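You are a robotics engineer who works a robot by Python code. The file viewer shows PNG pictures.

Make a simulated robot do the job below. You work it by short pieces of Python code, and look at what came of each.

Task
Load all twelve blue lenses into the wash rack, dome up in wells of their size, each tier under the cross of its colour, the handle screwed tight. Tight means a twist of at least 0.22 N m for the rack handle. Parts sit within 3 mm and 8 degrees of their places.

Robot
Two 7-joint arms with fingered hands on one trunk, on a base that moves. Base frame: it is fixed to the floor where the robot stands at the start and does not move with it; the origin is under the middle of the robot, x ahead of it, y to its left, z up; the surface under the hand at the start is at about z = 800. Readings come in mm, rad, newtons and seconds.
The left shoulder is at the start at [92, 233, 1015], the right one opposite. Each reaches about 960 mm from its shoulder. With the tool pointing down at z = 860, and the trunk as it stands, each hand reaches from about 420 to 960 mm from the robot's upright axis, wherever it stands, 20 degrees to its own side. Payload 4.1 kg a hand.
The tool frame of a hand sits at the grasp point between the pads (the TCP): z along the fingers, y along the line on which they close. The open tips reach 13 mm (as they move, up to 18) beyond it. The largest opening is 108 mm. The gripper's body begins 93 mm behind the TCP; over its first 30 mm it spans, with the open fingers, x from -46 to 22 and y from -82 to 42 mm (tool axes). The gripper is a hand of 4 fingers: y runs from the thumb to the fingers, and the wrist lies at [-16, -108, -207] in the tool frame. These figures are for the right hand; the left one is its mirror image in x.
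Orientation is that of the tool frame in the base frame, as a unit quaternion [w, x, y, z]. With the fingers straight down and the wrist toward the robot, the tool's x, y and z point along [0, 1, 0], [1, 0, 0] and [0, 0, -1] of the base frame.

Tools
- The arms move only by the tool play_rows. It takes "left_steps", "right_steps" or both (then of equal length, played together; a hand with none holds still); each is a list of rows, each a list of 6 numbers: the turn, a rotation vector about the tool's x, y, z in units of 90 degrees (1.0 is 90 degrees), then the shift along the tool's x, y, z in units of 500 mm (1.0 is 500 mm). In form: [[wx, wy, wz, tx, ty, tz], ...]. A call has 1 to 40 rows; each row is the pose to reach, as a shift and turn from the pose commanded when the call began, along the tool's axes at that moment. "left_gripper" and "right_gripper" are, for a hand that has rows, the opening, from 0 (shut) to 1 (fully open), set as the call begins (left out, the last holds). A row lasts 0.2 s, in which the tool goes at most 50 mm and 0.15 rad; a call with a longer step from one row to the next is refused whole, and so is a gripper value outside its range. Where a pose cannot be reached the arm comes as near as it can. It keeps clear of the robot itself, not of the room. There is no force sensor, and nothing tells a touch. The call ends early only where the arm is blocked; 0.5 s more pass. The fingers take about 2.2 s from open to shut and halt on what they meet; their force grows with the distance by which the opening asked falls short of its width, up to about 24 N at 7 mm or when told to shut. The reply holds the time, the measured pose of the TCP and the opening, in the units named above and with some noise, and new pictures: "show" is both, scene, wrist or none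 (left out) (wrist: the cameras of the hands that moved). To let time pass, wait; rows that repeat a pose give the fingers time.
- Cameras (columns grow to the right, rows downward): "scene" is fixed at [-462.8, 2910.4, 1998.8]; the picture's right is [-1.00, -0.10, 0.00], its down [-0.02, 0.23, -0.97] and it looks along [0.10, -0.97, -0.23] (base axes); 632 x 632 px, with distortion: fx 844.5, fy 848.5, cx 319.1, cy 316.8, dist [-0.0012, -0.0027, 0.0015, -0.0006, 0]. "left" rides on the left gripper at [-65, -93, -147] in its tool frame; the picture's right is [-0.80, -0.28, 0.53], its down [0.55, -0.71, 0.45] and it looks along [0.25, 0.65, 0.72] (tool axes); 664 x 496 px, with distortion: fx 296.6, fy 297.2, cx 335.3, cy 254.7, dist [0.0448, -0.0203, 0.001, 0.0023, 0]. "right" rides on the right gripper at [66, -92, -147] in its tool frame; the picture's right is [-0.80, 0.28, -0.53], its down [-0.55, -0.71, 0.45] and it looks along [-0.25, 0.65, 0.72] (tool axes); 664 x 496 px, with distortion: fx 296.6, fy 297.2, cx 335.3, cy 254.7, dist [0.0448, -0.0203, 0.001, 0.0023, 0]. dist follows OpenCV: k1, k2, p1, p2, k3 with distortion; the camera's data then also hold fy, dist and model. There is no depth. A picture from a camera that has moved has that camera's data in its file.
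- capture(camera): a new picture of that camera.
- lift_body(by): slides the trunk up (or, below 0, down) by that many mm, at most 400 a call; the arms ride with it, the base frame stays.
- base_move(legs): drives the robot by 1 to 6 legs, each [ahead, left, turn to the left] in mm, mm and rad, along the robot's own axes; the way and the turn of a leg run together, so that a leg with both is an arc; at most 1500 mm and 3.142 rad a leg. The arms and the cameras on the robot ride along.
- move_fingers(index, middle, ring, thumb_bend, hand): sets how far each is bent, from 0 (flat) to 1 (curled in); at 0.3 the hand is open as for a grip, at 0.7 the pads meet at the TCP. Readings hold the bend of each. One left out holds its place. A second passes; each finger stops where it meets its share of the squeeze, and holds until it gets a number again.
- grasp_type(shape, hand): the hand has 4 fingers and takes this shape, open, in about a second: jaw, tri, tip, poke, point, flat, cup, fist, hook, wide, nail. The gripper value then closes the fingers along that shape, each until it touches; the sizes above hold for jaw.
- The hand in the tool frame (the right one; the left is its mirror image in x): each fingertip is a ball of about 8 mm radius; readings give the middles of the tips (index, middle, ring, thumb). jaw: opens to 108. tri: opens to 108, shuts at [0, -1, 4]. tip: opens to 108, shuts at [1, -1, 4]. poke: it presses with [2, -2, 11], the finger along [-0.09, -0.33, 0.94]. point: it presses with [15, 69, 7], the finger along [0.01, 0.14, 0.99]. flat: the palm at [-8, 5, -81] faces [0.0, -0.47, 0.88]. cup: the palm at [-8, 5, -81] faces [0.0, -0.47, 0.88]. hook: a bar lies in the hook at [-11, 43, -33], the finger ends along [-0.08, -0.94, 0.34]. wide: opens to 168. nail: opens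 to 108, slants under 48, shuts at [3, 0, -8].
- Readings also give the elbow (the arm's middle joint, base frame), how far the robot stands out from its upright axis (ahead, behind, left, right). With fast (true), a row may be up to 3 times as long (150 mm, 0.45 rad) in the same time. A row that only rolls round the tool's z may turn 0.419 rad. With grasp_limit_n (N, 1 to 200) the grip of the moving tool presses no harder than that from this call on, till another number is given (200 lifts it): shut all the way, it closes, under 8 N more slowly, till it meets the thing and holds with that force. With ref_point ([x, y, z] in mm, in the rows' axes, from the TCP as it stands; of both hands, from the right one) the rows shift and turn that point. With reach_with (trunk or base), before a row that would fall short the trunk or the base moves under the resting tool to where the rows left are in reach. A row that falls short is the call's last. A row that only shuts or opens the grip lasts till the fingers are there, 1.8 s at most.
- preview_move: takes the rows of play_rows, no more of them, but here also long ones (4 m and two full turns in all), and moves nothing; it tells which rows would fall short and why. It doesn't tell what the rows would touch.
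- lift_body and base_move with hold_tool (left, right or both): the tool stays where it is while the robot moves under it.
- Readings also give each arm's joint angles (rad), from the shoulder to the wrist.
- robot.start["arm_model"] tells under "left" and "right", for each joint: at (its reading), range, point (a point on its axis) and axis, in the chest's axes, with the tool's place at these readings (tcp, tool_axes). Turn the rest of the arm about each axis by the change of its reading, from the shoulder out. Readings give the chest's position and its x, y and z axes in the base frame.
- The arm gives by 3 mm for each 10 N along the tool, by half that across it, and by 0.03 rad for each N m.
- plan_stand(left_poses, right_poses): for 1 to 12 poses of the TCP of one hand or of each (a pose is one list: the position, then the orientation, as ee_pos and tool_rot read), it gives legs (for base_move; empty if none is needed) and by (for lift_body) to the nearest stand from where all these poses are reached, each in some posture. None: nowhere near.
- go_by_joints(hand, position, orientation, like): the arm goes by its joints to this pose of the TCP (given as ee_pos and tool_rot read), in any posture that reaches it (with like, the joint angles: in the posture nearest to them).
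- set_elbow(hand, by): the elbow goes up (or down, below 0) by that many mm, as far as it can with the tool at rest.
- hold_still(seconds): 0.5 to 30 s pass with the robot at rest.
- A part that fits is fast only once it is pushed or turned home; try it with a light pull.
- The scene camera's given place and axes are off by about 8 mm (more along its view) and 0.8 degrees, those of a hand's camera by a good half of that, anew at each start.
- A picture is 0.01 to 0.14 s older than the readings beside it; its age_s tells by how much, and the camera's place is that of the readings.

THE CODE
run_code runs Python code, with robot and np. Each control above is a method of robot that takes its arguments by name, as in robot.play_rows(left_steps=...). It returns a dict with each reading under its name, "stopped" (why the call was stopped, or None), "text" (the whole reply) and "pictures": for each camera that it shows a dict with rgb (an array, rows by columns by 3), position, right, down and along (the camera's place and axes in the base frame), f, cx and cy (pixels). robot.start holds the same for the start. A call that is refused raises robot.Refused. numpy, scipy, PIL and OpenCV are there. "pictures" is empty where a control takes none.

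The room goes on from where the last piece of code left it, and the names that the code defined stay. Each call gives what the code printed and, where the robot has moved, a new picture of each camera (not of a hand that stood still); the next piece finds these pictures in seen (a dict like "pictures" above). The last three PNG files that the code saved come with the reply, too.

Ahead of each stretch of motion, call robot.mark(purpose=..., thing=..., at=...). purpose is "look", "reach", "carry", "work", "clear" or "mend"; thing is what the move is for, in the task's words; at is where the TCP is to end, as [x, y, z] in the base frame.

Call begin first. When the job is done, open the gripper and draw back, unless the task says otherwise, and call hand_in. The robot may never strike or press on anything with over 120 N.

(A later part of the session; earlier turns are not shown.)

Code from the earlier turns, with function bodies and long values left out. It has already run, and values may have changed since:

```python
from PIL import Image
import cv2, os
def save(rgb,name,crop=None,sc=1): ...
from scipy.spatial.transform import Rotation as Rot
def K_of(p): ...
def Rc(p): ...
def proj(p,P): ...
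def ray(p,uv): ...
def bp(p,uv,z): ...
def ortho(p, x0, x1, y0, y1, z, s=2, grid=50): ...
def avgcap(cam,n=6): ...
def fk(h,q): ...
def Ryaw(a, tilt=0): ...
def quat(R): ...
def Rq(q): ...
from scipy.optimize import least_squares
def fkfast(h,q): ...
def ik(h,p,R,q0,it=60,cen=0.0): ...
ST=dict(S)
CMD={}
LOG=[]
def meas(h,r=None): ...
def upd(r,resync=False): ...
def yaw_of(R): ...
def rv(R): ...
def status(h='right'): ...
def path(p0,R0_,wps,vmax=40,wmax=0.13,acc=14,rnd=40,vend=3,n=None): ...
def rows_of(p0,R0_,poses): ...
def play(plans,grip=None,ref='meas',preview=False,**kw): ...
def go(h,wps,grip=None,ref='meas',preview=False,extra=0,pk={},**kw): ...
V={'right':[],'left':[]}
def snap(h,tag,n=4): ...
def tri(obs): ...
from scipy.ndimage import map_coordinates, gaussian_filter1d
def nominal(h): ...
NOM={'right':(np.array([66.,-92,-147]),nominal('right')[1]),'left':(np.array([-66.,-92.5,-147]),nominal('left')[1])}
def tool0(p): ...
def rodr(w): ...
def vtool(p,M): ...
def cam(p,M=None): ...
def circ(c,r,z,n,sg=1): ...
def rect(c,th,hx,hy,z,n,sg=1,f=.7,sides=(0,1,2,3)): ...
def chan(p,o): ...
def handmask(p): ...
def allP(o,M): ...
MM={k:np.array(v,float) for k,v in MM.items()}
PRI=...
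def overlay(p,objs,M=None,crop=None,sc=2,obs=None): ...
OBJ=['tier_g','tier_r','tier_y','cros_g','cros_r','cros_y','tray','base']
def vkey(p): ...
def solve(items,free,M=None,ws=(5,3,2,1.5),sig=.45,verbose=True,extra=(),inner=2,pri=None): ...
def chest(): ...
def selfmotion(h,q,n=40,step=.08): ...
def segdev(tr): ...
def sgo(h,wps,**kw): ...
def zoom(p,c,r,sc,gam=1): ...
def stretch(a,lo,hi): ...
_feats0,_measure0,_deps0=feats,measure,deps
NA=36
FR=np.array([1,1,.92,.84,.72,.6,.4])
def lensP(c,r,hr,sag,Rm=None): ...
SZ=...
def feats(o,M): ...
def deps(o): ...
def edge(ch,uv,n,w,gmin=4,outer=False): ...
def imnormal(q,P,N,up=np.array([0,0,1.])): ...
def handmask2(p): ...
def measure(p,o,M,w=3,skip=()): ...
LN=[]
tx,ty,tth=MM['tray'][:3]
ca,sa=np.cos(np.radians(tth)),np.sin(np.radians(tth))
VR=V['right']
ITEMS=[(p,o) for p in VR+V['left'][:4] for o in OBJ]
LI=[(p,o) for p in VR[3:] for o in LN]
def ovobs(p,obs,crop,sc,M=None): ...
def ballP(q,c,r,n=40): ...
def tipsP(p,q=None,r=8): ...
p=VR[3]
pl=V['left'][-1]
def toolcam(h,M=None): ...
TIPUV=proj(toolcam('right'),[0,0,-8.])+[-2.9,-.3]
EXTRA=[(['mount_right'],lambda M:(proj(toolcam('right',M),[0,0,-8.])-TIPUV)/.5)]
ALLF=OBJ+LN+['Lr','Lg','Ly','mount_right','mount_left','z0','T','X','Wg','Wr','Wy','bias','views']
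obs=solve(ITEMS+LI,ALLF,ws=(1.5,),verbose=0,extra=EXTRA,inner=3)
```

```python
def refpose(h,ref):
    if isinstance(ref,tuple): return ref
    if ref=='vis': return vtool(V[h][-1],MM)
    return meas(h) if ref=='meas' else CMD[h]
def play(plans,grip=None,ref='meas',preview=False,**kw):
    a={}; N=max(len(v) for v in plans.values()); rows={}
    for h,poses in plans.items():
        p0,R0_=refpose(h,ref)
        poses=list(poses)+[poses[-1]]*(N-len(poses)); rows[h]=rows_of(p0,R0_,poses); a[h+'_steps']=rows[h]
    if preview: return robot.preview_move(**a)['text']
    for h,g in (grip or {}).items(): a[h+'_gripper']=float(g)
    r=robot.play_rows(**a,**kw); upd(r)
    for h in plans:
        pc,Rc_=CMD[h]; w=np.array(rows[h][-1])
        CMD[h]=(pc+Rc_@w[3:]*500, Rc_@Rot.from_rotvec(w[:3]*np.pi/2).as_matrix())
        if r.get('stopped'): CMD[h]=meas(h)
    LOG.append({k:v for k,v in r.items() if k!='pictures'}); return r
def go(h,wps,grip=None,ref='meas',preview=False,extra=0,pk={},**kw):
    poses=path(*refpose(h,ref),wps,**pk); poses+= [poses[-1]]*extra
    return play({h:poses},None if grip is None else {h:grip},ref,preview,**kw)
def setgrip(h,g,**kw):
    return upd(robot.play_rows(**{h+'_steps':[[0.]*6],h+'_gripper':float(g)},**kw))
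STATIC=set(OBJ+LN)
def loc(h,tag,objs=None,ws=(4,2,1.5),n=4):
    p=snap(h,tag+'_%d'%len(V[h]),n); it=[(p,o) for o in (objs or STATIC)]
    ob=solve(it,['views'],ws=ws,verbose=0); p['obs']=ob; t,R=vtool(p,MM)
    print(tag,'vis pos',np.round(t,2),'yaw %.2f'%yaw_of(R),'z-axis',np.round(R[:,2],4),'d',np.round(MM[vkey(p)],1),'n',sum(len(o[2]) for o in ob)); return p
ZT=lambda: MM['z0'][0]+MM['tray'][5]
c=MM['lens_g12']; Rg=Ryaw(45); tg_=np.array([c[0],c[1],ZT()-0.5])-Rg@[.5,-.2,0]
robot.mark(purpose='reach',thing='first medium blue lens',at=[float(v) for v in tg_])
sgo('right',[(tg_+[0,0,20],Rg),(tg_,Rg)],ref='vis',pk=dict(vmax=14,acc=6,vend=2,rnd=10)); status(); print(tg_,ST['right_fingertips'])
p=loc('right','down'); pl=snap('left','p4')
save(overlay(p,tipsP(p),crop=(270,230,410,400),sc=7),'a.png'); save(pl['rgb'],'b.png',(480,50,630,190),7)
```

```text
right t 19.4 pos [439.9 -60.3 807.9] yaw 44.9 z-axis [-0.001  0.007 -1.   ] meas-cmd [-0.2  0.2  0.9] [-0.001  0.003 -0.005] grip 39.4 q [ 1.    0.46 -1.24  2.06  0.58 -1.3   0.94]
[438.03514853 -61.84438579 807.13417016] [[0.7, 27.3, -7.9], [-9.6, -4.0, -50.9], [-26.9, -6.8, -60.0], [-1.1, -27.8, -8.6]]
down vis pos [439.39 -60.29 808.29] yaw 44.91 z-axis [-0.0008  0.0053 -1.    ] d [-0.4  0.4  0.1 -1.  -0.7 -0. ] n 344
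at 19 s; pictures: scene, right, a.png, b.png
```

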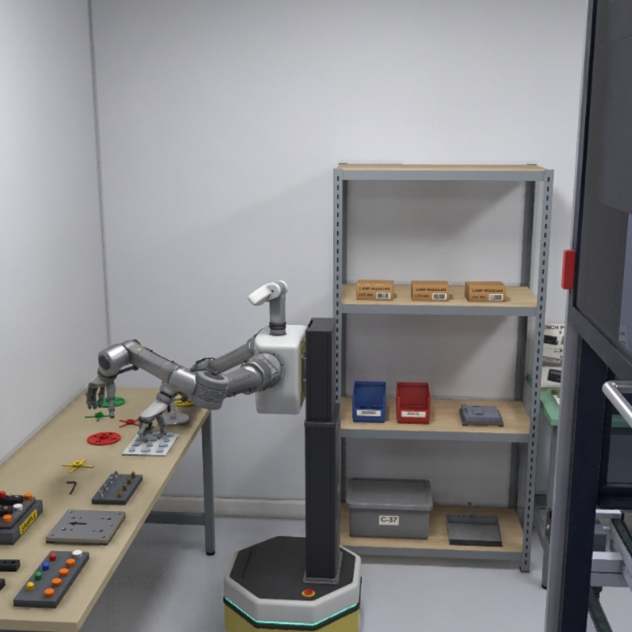

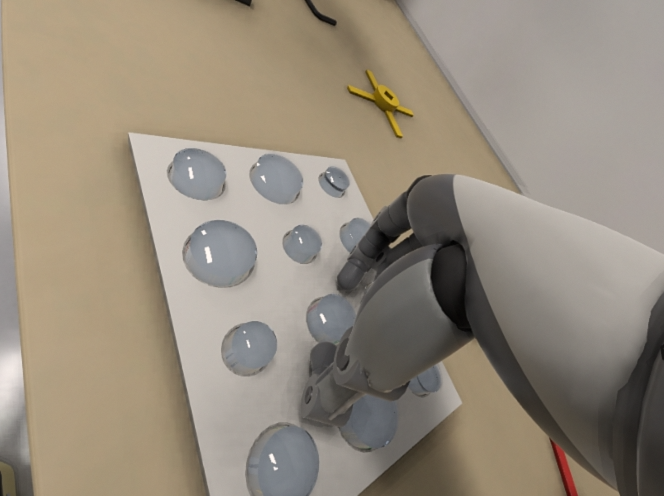

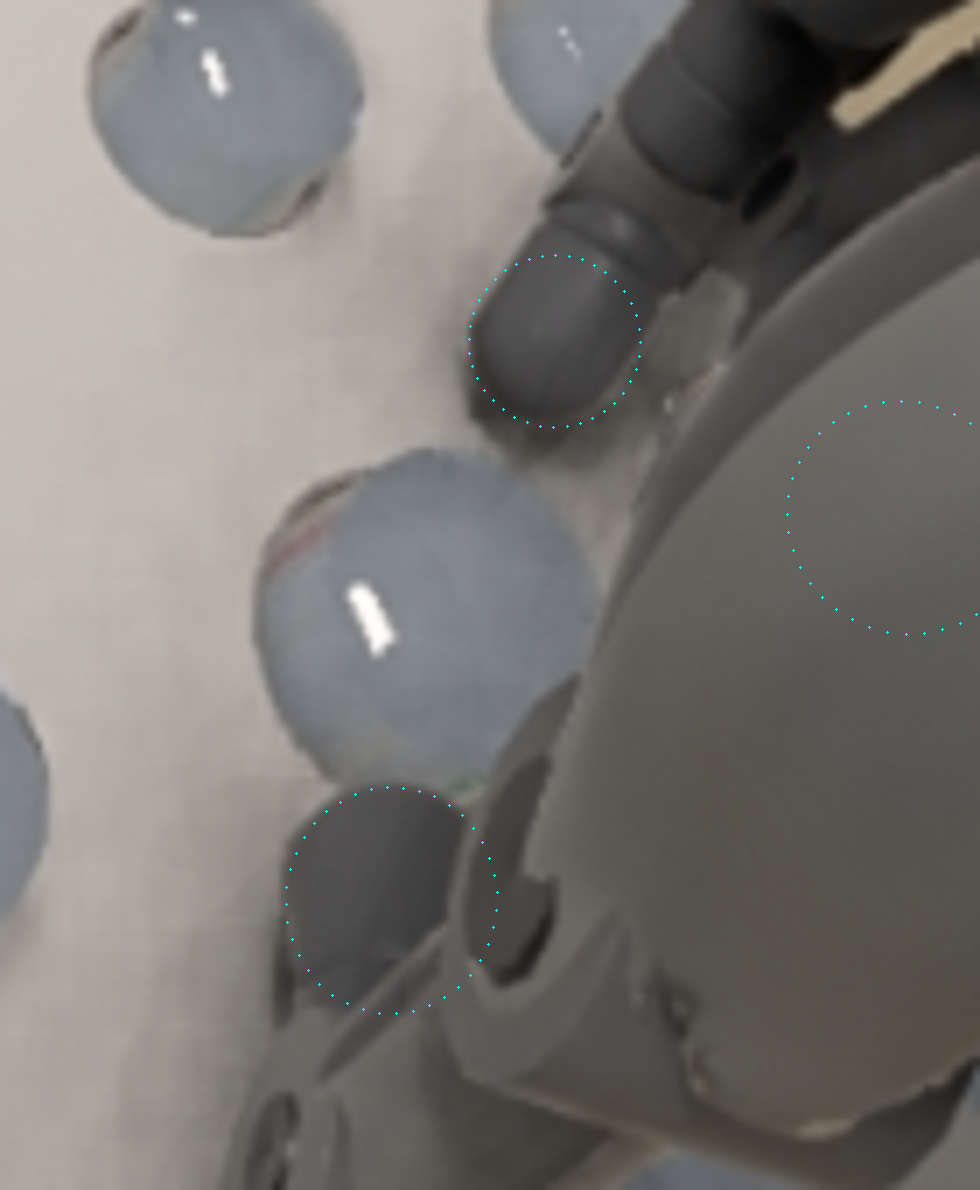

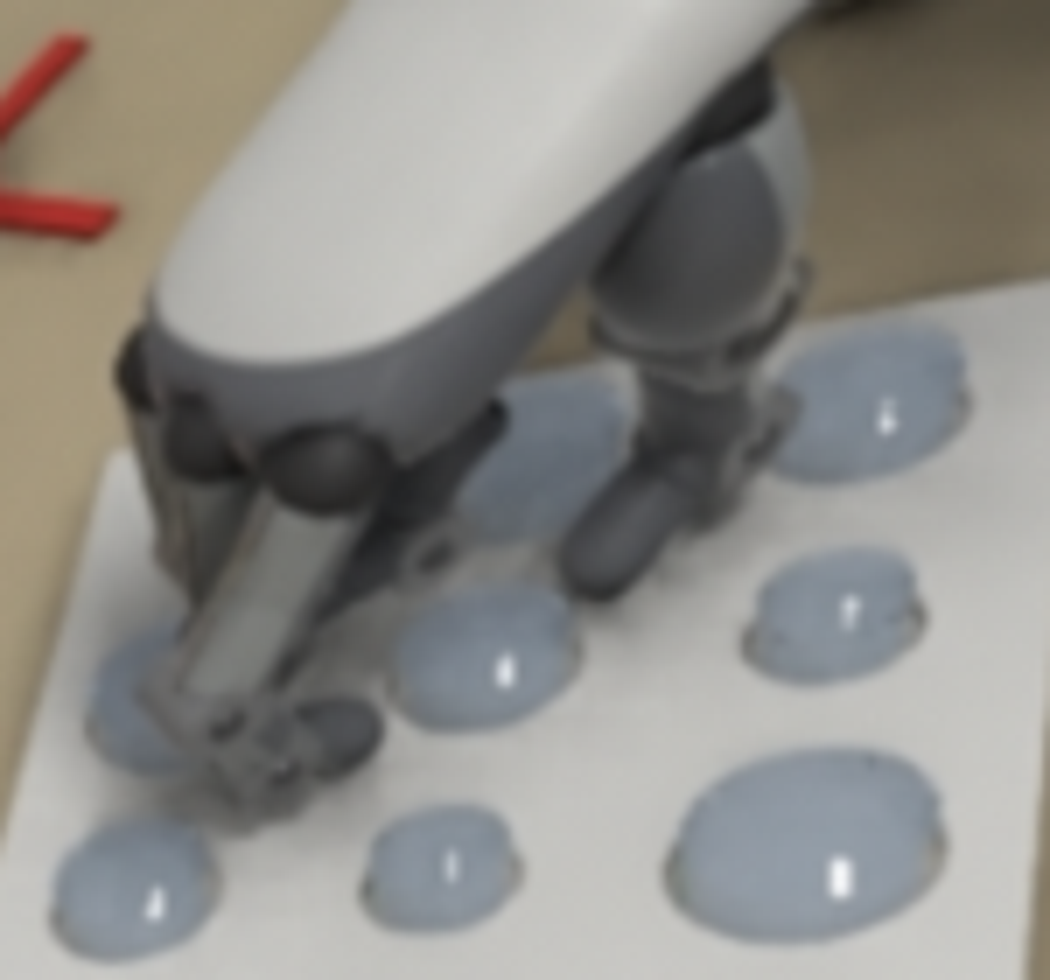

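```python
def finger(h='right'): print('tips',ST[h+'_fingertips'],'w',ST[h+'_grip_width'],'bend',ST[h+'_bend'])
go('right',[(tg_,Rg)],ref='vis',pk=dict(n=1)); status(); finger()
p=loc('right','down2')
setgrip('right',0,grasp_limit_n=8); status(); finger()
p=loc('right','pinch'); pl=snap('left','p5')
save(overlay(p,tipsP(p),crop=(270,230,410,400),sc=7),'a.png'); save(pl['rgb'],'b.png',(480,50,630,190),7)
```

```text
right t 20.0 pos [439.3 -60.7 806.3] yaw 45.4 z-axis [ 0.003  0.007 -1.   ] meas-cmd [0.6 1.3 0.5] [ 0.004 -0.001  0.003] grip 39.4 q [ 1.    0.47 -1.24  2.07  0.58 -1.29  0.94]
tips [[1.6, 28.4, -7.8], [-9.6, -4.0, -50.9], [-26.9, -6.8, -60.0], [-0.7, -26.1, -8.9]] w 39.4 bend [0.62, 0.93, 0.95, 0.3]
down2 vis pos [438.71 -61.49 808.08] yaw 45.42 z-axis [ 0.0023  0.0074 -1.    ] d [-0.  -0.3  1.2  0.1  0.2  0.5] n 342
right t 20.7 pos [438.  -64.  807.4] yaw 45.4 z-axis [ 0.001  0.008 -1.   ] meas-cmd [-0.7 -2.   1.6] [0.005 0.001 0.003] grip 31.0 q [ 1.    0.47 -1.24  2.07  0.58 -1.29  0.93]
tips [[2.1, 22.9, -7.9], [-9.6, -4.0, -50.9], [-26.9, -6.8, -60.0], [-0.3, -23.1, -9.8]] w 31.0 bend [0.67, 0.93, 0.95, 0.3]
pinch vis pos [438.81 -62.77 808.14] yaw 45.40 z-axis [ 0.0017  0.007  -1.    ] d [ 0.6  1.   0.8 -0.8  0.   0.7] n 339
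at 21 s; pictures: scene, right, a.png, b.png
```

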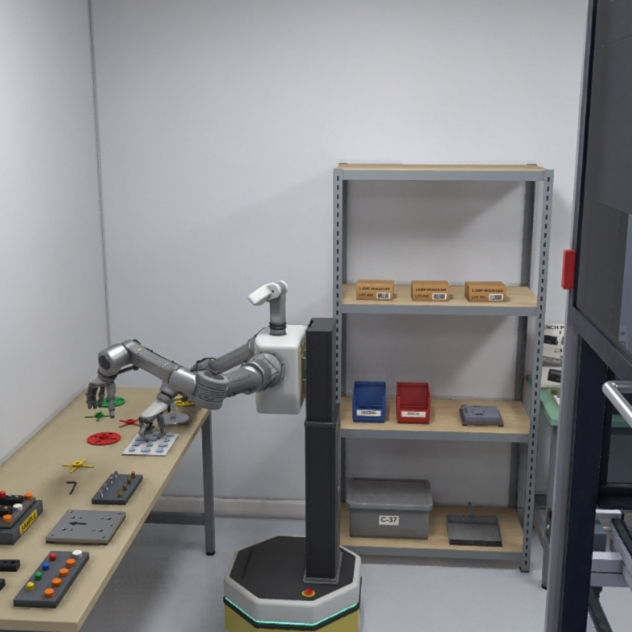

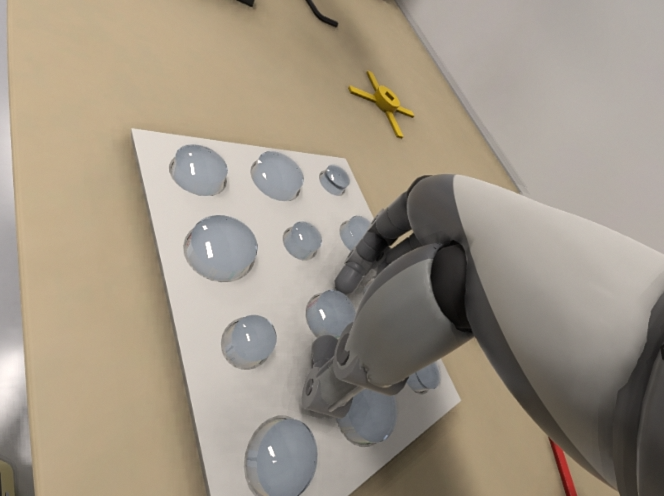

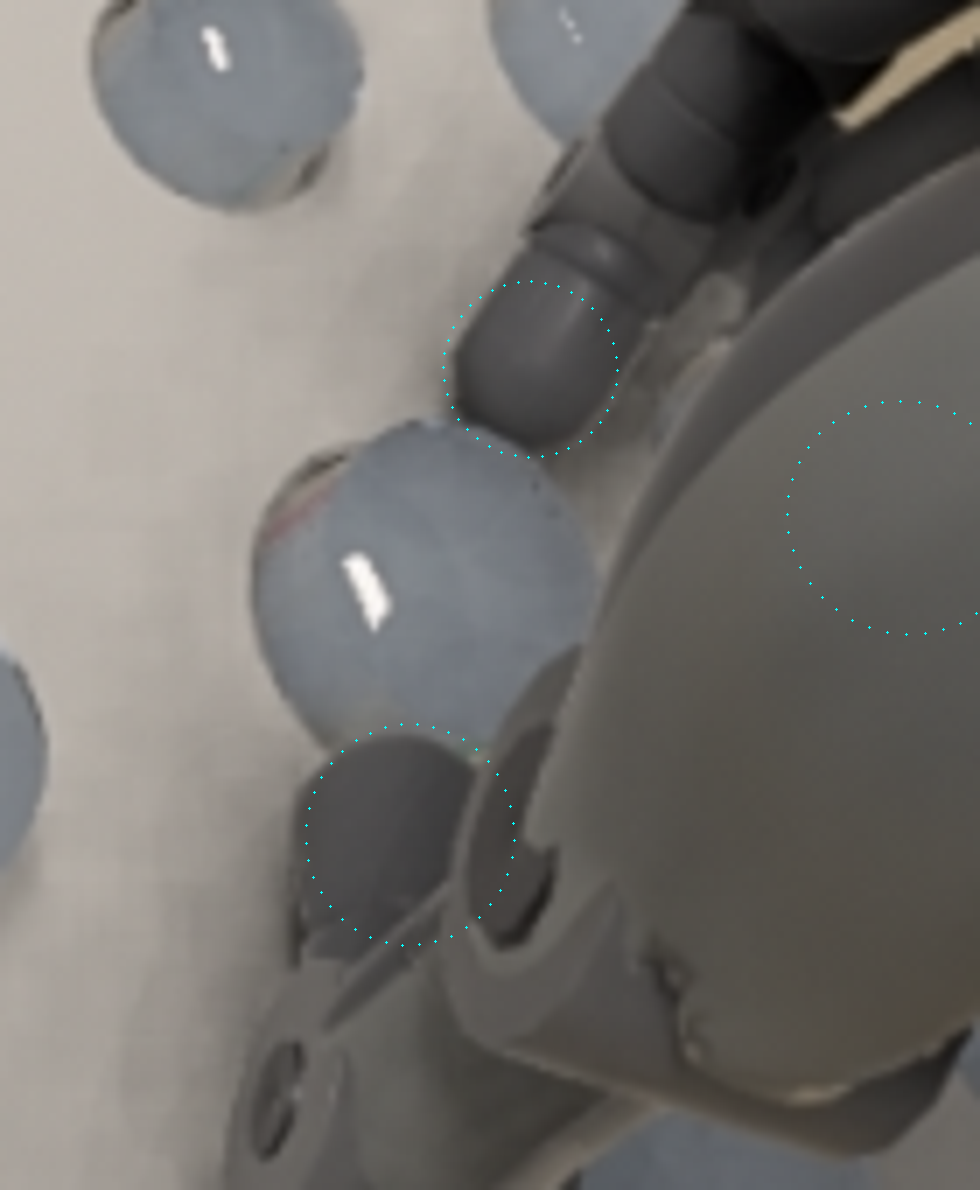

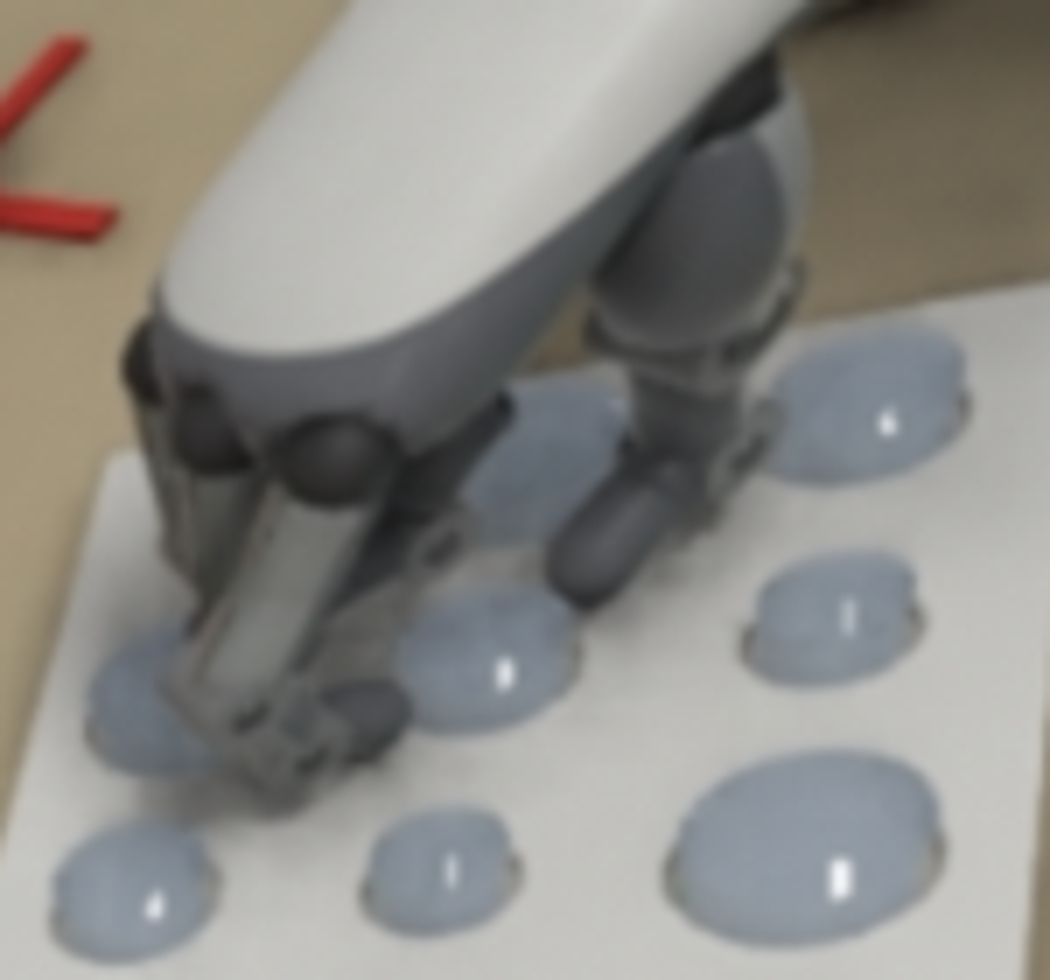

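```python
robot.mark(purpose='carry',thing='first medium blue lens',at=[438,-62,840])
pc,Rcmd=CMD['right']
play({'right':[(pc+[0,0,d],Rcmd) for d in (1.5,2.3,3,6,12,20,28,34)]},ref='cmd'); status(); finger()
STATIC.discard('lens_g12')
p=loc('right','lift'); pl=snap('left','p6')
save(overlay(p,tipsP(p),crop=(270,230,410,400),sc=7),'a.png'); save(pl['rgb'],'b.png',(480,40,630,180),7)
```

```text
right t 22.8 pos [437.4 -61.  838.9] yaw 45.4 z-axis [-0.002  0.005 -1.   ] meas-cmd [-1.3  1.  -0.9] [0.002 0.004 0.003] grip 23.0 q [ 1.04  0.48 -1.2   2.1   0.65 -1.35  0.95]
tips [[2.0, 19.7, -7.6], [-9.9, -3.5, -63.8], [-26.7, -4.2, -71.2], [1.7, -18.1, -8.6]] w 23.0 bend [0.7, 1.0, 1.0, 0.3]
lift vis pos [438.54 -61.33 839.95] yaw 45.38 z-axis [-0.0016  0.0048 -1.    ] d [ 0.5  0.1  0.9  0.5 -0.1  0.1] n 335
at 23 s; pictures: scene, right, a.png, b.png
```

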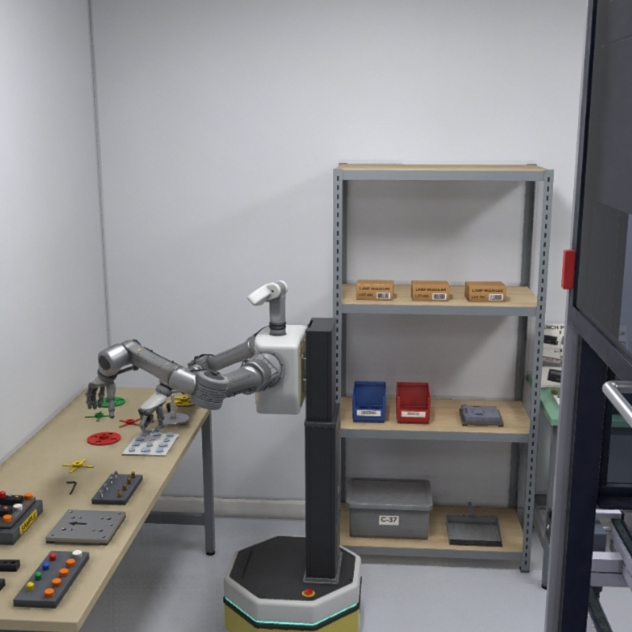

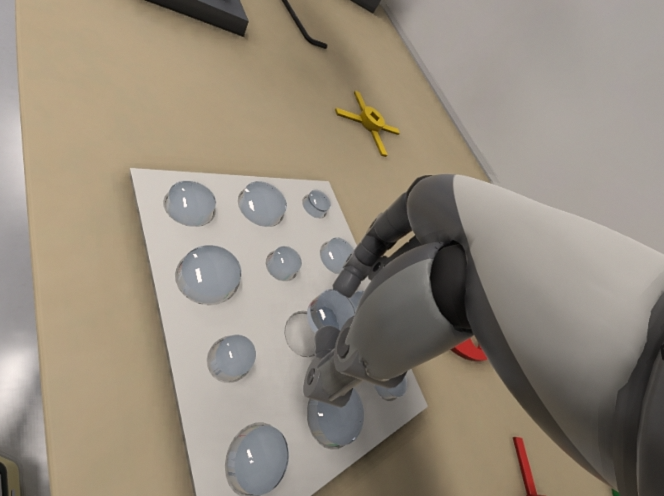

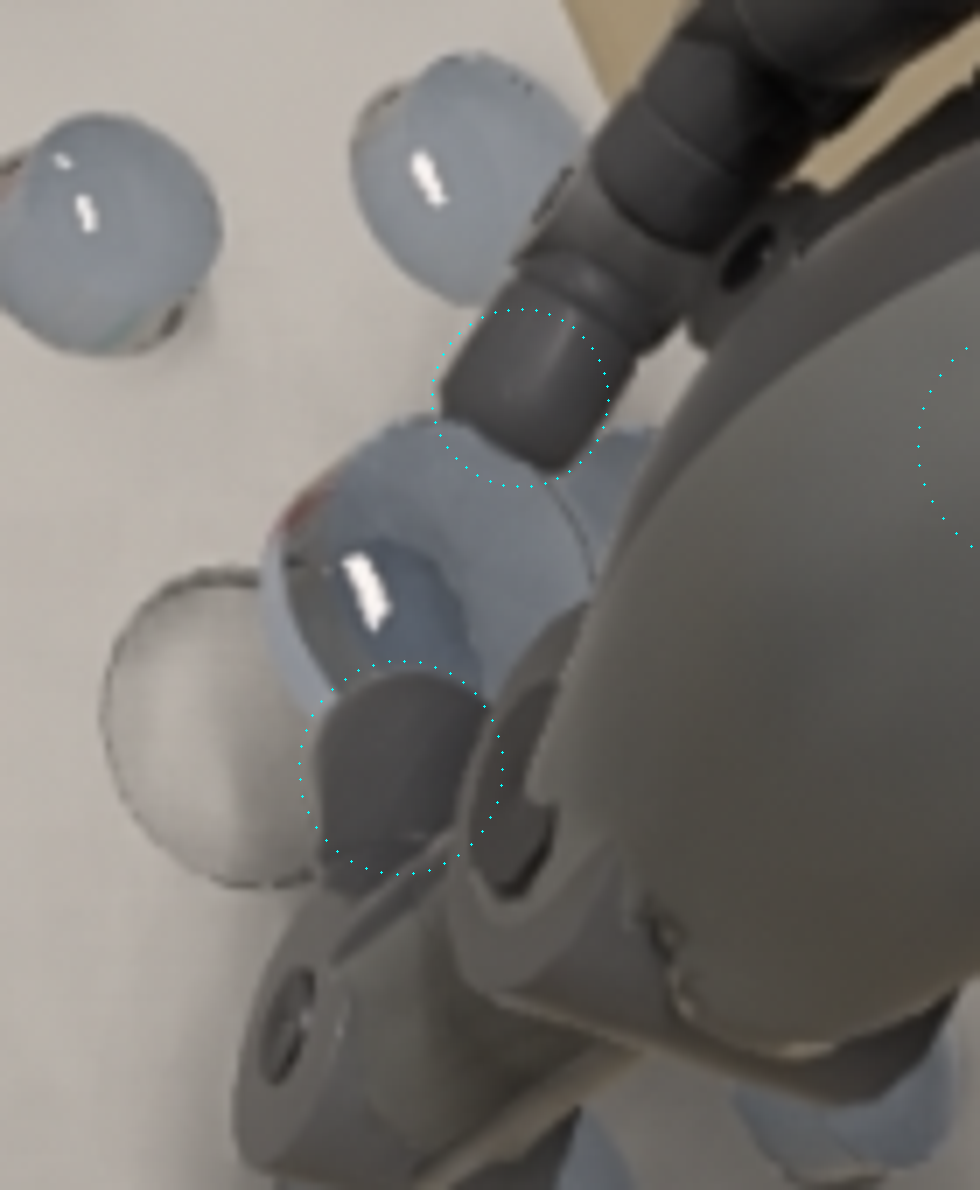

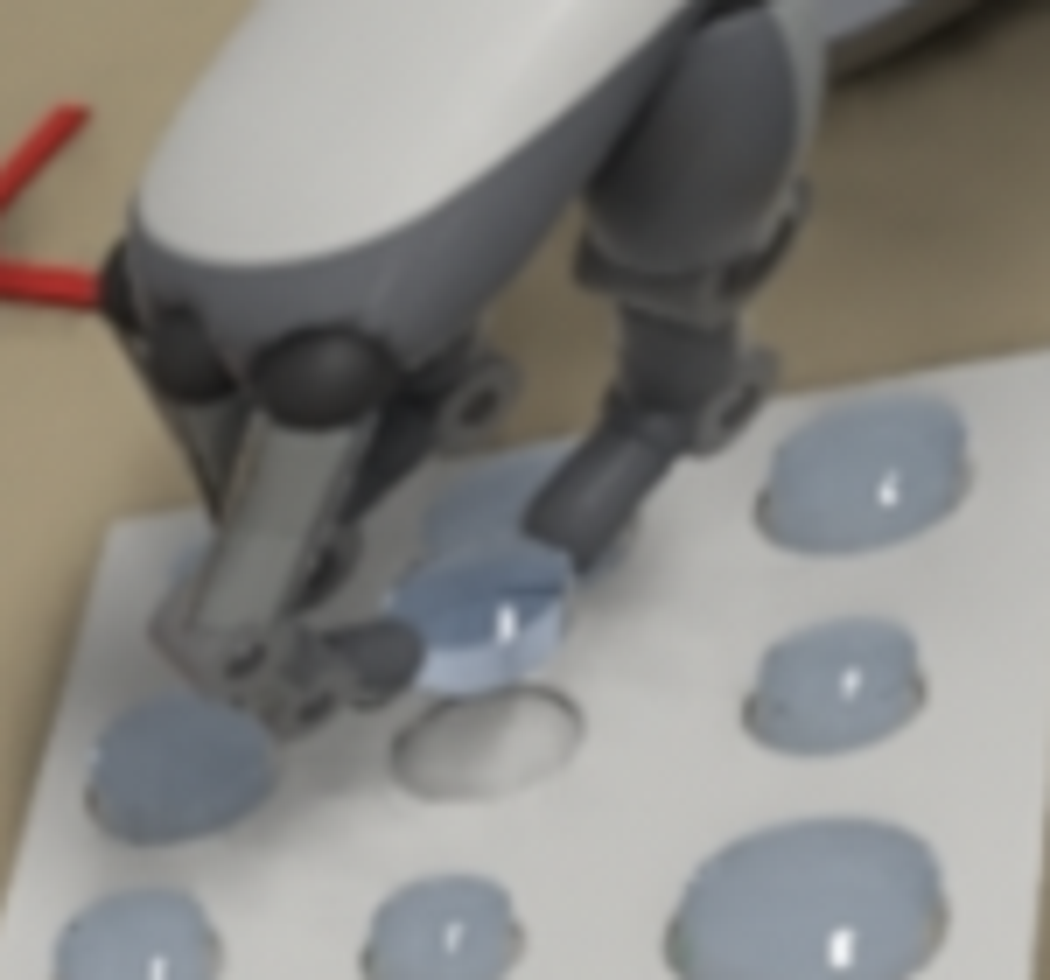

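```python
FLIP=np.diag([1.,-1,-1])
def edge_rgb(im,uv,n,w,gmin=3):
    t=np.arange(-w-2,w+2.01,.25); tt=np.array([-n[1],n[0]]); s=np.zeros((3,len(t)))
    for dd in (-.7,0,.7):
        xy=uv+t[:,None]*n+dd*tt
        for c in range(3): s[c]+=map_coordinates(im[...,c],[xy[:,1],xy[:,0]],order=1,mode='nearest')/3
    g=np.linalg.norm(gaussian_filter1d(s,2.4,axis=1,order=1,mode='nearest')*4,axis=0)
    k=np.argmax(g*np.exp(-.5*(t/(w*.9))**2))
    while 0<k<len(t)-1 and (g[k+1]>g[k] or g[k-1]>g[k]): k+=1 if g[k+1]>g[k] else -1
    if k<=2 or k>=len(t)-3 or abs(t[k])>w or g[k]<gmin: return None
    d=.5*(g[k-1]-g[k+1])/(g[k-1]-2*g[k]+g[k+1]-1e-9); return uv+(t[k]+.25*d)*n
RL={'r':11.,'g':14.,'y':17.}; HR=[12.]
def heldP(x,c):
    Rm=rodr([np.radians(x[3]),np.radians(x[4]),0])@FLIP
    P,N=lensP(np.array(x[:3]),RL[c],x[5],2.5,Rm); return P,N@Rm.T,Rm[:,2]
def held_obs(p,q,x,c,w,mask):
    P,N,up=heldP(x,c); nj=len(FR); U=proj(q,P).reshape(NA,nj,2); uv1,n1=imnormal(q,P[1::nj],N,up); out=[]; im=p['rgb'].astype(np.float32)
    im=np.dstack([im[...,0]*.7,im[...,2]*.7,(im[...,2]-im[...,0])*1.5])
    for i in range(NA):
        j=np.argmax(U[i]@n1[i]); uv=U[i,j]
        if mask(uv): continue
        e=edge_rgb(im,uv,n1[i],w)
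        if e is not None: out.append((i*nj+j,*e,*n1[i]))
    return np.array(out).reshape(-1,5)
def fingmask(p,r=9.):
    q=toolcam(p['hand']); m=np.zeros((496,664),np.uint8)
    for k,ext in ((0,[0,14,-6]),(3,[0,-14,-6]),(3,[-6,-25,-25])):
        pts=np.vstack([proj(q,ballP(q,p['tips'][k]+e,r)) for e in (np.zeros(3),np.array(ext,float))]); cv2.fillConvexPoly(m,cv2.convexHull(pts.astype(np.int32)),1)
    cv2.fillPoly(m,[np.array([[376,268],[360,292],[352,318],[338,332],[332,350],[400,400],[450,300]],np.int32)],1)
    return m>0
def fit_held(p,c,x0=None,others=(),sd=(3,3,2,3,6,.01),show=None,ws=(4,3,2,1.5),verbose=True):
    q=toolcam(p['hand']); fm=fingmask(p); mid=(p['tips'][0]+p['tips'][3])/2
    x0=np.array(x0 if x0 is not None else [mid[0],mid[1],-8.5,0,0,HR[0]],float); x=x0.copy(); sd=np.array(sd,float)
    t,R=vtool(p,MM); cams=[(p,q,lambda uv:fm[int(uv[1]+.5),int(uv[0]+.5)])]
    for o,mk in others:
        qo=cam(o); qo['position']=R.T@(qo['position']-t)
        for k in('right','down','along'): qo[k]=R.T@qo[k]
        cams.append((o,qo,mk))
    for w in ws:
        ob=[held_obs(pp,qq,x,c,w,mk) for pp,qq,mk in cams]
        def res(x):
            P=heldP(x,c)[0]; r=[(np.sum((proj(qq,P[d[:,0].astype(int)])-d[:,1:3])*d[:,3:5],1)+.1)/.3 for (pp,qq,mk),d in zip(cams,ob)]
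            r=np.concatenate(r); k=max(w/2,.6)/.3; r=np.sign(r)*k*np.sqrt(np.log1p((r/k)**2))
            return np.r_[r,(x-x0)/sd]
        s=least_squares(res,x); x=s.x
    C=np.linalg.inv(s.jac.T@s.jac); P,N,up=heldP(x,c); bot=x[:3]-up*x[5]
    if verbose: print('held',np.round(x,2),'+-',np.round(np.sqrt(np.diag(C)),2),'n',[len(d) for d in ob],'rms %.2f'%(s.fun[:-6].std()*.3),'bottom',np.round(bot,2),'mid',np.round(mid,1))
    if show:
        ims=[]
        for (pp,qq,mk),d in zip(cams,ob):
            cc=proj(qq,x[:3]).astype(int); crop=(cc[0]-45,cc[1]-45,cc[0]+45,cc[1]+45); sc=8
            im=np.array(Image.fromarray(pp['rgb']).crop(crop).resize((90*sc,90*sc),Image.BICUBIC))
            for u in (proj(qq,np.vstack([P[0::len(FR)],P[1::len(FR)]]))+.5-crop[:2])*sc-.5: cv2.circle(im,(int(round(u[0])),int(round(u[1]))),1,(0,255,255),-1)
            for u in (d[:,1:3]+.5-crop[:2])*sc-.5: cv2.circle(im,(int(round(u[0])),int(round(u[1]))),2,(255,0,255),-1)
            ims.append(im)
        save(np.hstack(ims),show)
    return x,bot,up
solve([(pl,o) for o in ['tier_r','tier_g','cros_r','cros_g','cros_y','tray']],['views'],ws=(3,2),verbose=0)
x,bot,up=fit_held(p,'g',sd=(3,3,2,3,6,2),show='a.png')
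x,bot,up=fit_held(p,'g',sd=(3,3,2,3,6,2),others=[(pl,lambda uv: uv[1]<124 and uv[0]<560 or uv[0]<541)],show='b.png')
```

```text
held [ 1.21  1.17 -6.66  5.12 -0.02 10.43] +- [0.7  1.23 1.64 2.32 2.02 0.85] n [15] rms 0.29 bottom [1.21 0.24 3.72] mid [ 1.8  0.8 -8.1]
held [ 1.79  0.19 -7.4   3.18 -0.96  9.48] +- [0.22 0.13 0.37 1.69 1.85 0.54] n [15, 13] rms 0.25 bottom [ 1.63 -0.34  2.07] mid [ 1.8  0.8 -8.1]
at 23 s; pictures: a.png, b.png
```

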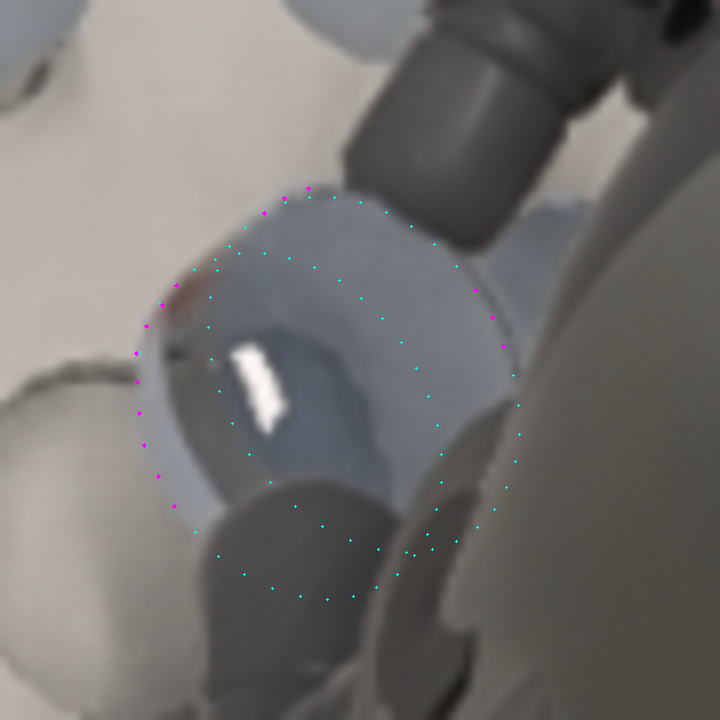

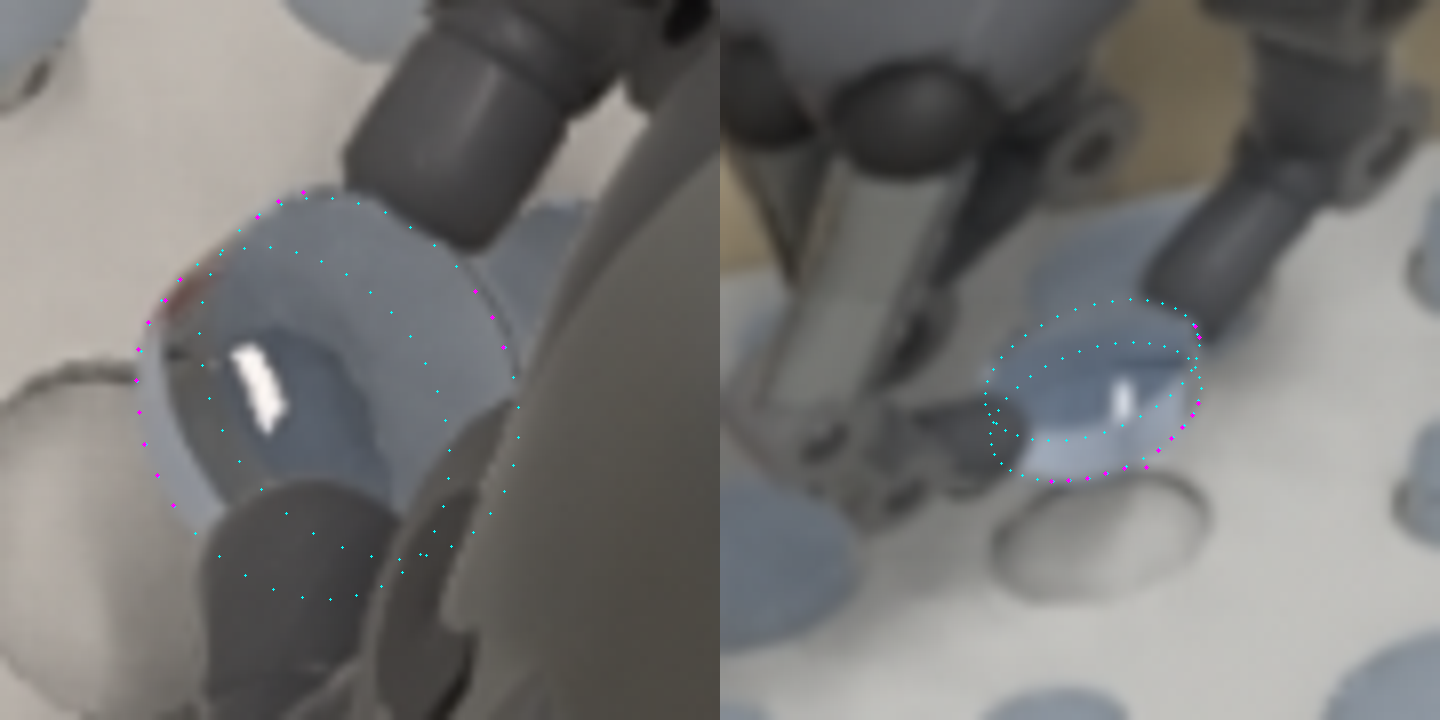

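```python
def well(c,k):
    x,y,th=MM['tier_'+c][:3]; a=np.radians(th+45+90*k); return np.array([x+MM['T'][4]*np.cos(a),y+MM['T'][4]*np.sin(a),MM['z0'][0]+MM['T'][0]])
BOT=np.array([1.63,-.3,2.2]); Rp=Ryaw(-30); W=well('g',2); tp=W-Rp@BOT; print(tp)
robot.mark(purpose='carry',thing='first medium blue lens',at=[float(v) for v in tp])
sgo('right',[([470,-100,890],Ryaw(40)),([620,-290,900],Ryaw(10)),(tp+[0,0,65],Rp),(tp+[0,0,22],Rp)],ref='cmd',pk=dict(rnd=60,vend=2,acc=12)); status(); finger(); print(ST['right_elbow'],ST['chest position'])
p=loc('right','hov')
save(ovobs(p,p['obs'],(200,180,480,460),5),'a.png')
x,bot,up=fit_held(p,'g',x0=[1.79,.19,-7.5,3,0,9.7],sd=(2,2,.3,2,2,.01),show='b.png')
```

```text
[ 714.95192687 -520.32784211  809.25230852]
right t 27.1 pos [ 715.5 -520.9  831.3] yaw -30.2 z-axis [-0.002 -0.001 -1.   ] meas-cmd [ 0.5 -0.6  0. ] [-0.001  0.002 -0.003] grip 21.9 q [ 0.99  0.83 -0.93  1.36  0.65 -1.32  1.24]
tips [[1.6, 18.6, -7.8], [-9.9, -3.5, -63.8], [-26.7, -4.2, -71.2], [-0.1, -19.3, -9.1]] w 21.9 bend [0.7, 1.0, 1.0, 0.28]
[292.4, -605.6, 1017.4] [-83.2, -153.0, 1123.3]
hov vis pos [ 715.29 -521.25  831.05] yaw -30.17 z-axis [-0.0017  0.0002 -1.    ] d [-0.2 -0.4 -0.6  0.2  0.6  0.1] n 89
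held [ 2.45 -0.03 -7.84 -3.69 -3.54  9.7 ] +- [0.15 0.21 0.29 1.39 1.18 0.01] n [16] rms 0.26 bottom [1.85 0.6  1.82] mid [ 0.8 -0.3 -8.4]
at 27 s; pictures: scene, right, a.png, b.png
```

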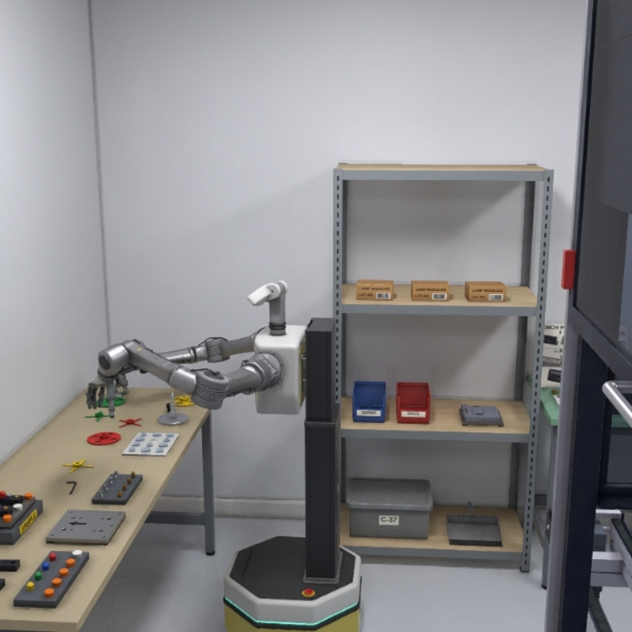

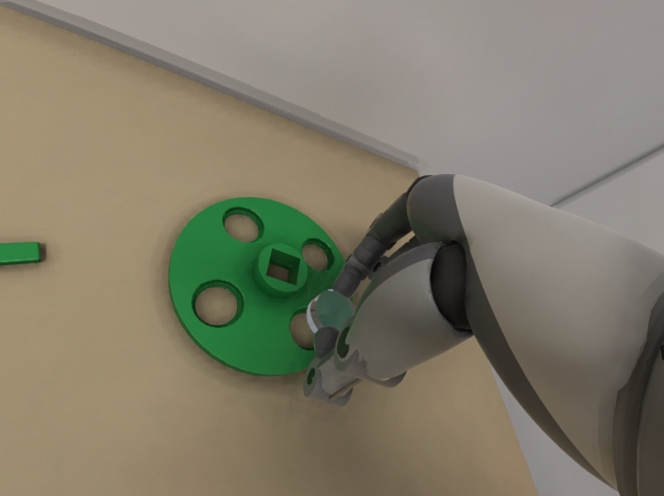

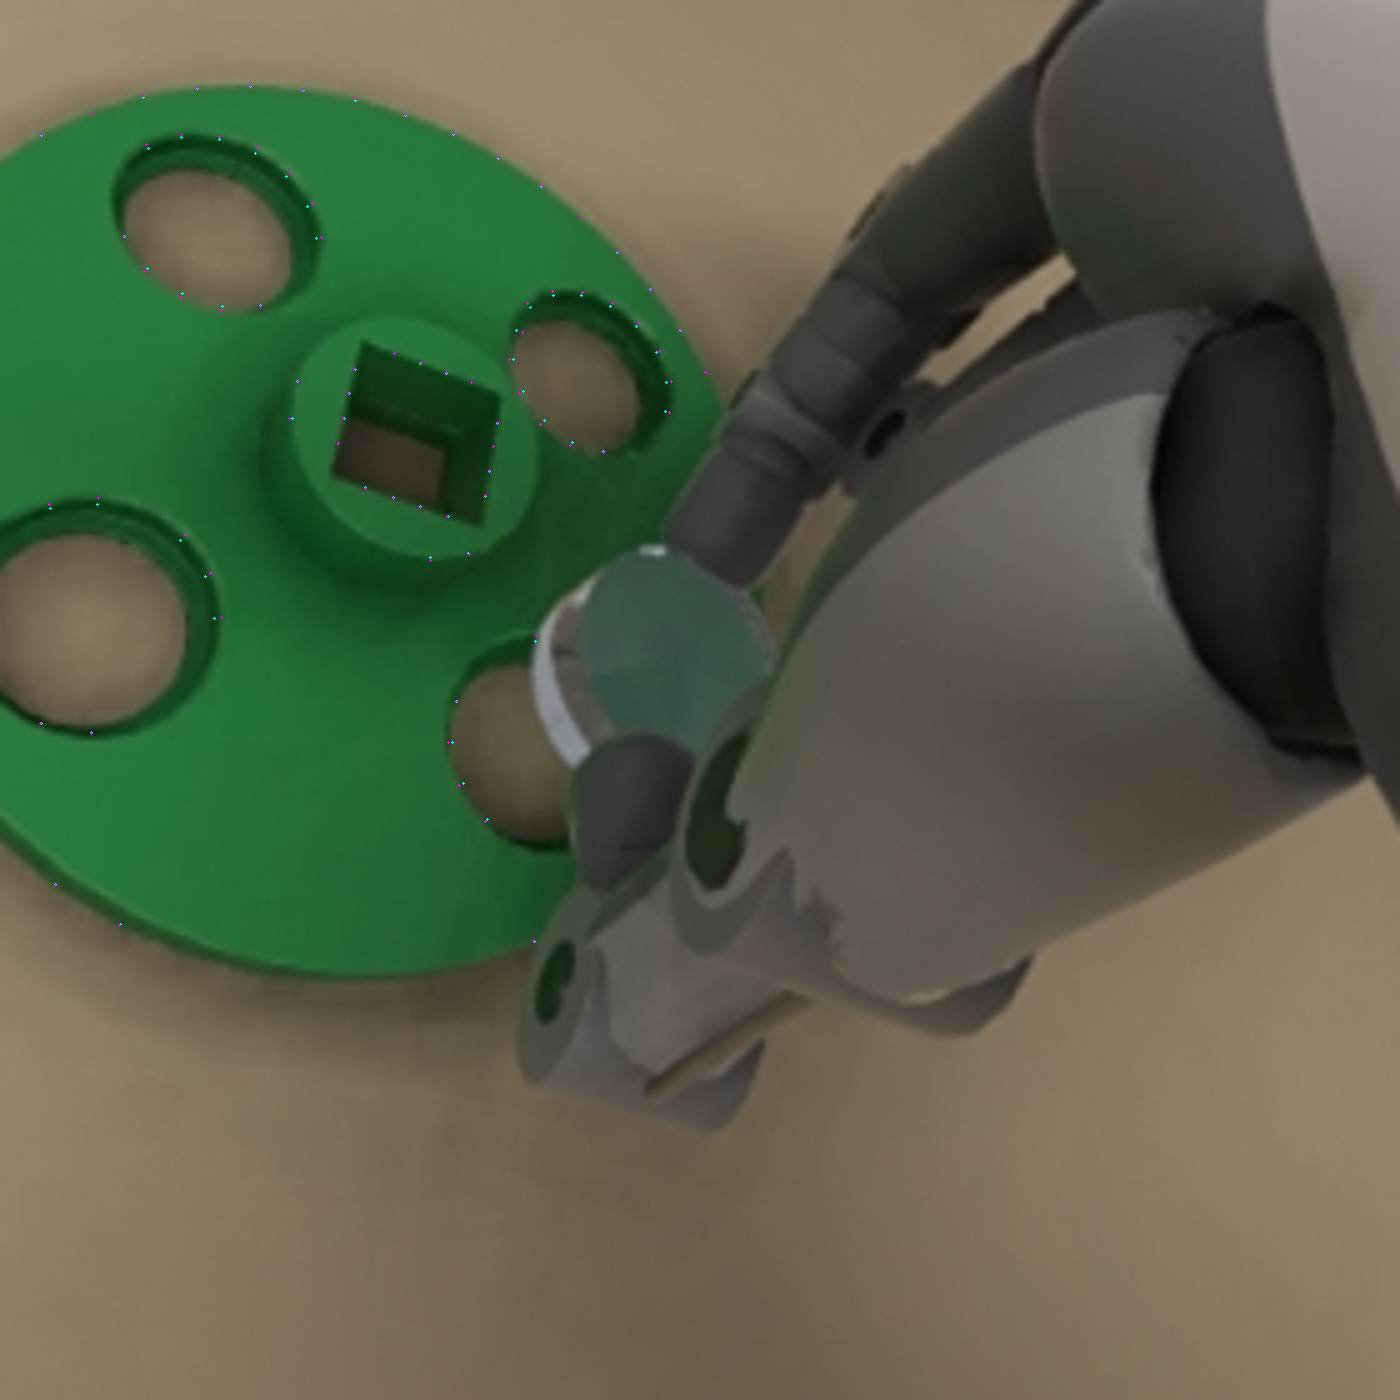

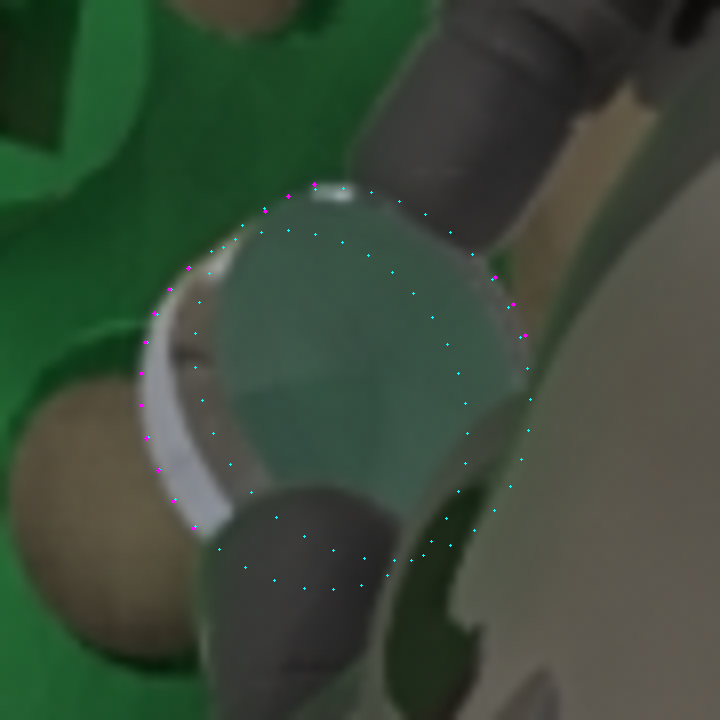

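```python
p['rgb']=avgcap('right',16)['rgb']; p.pop('hm',None)
W1=well('g',1); q=cam(p)
def bright(a,g=1.6): return np.clip(a.astype(float)*g,0,255).astype(np.uint8)
ims=[]
for k in (1,0):
    Wk=well('g',k); im=bright(ortho(q,Wk[0]-22,Wk[0]+22,Wk[1]-22,Wk[1]+22,Wk[2],16,0),1.8)
    for r in (14,15,16):
        for a in np.arange(0,360,10): cv2.circle(im,(int(352+r*16*np.cos(np.radians(a))),int(352+r*16*np.sin(np.radians(a)))),1,(255,0,255),-1)
    ims.append(im)
save(np.hstack(ims),'a.png')
save(bright(zoom(p,(330,320),45,14),1.8),'b.png')
```

```text
at 27 s; pictures: a.png, b.png
```

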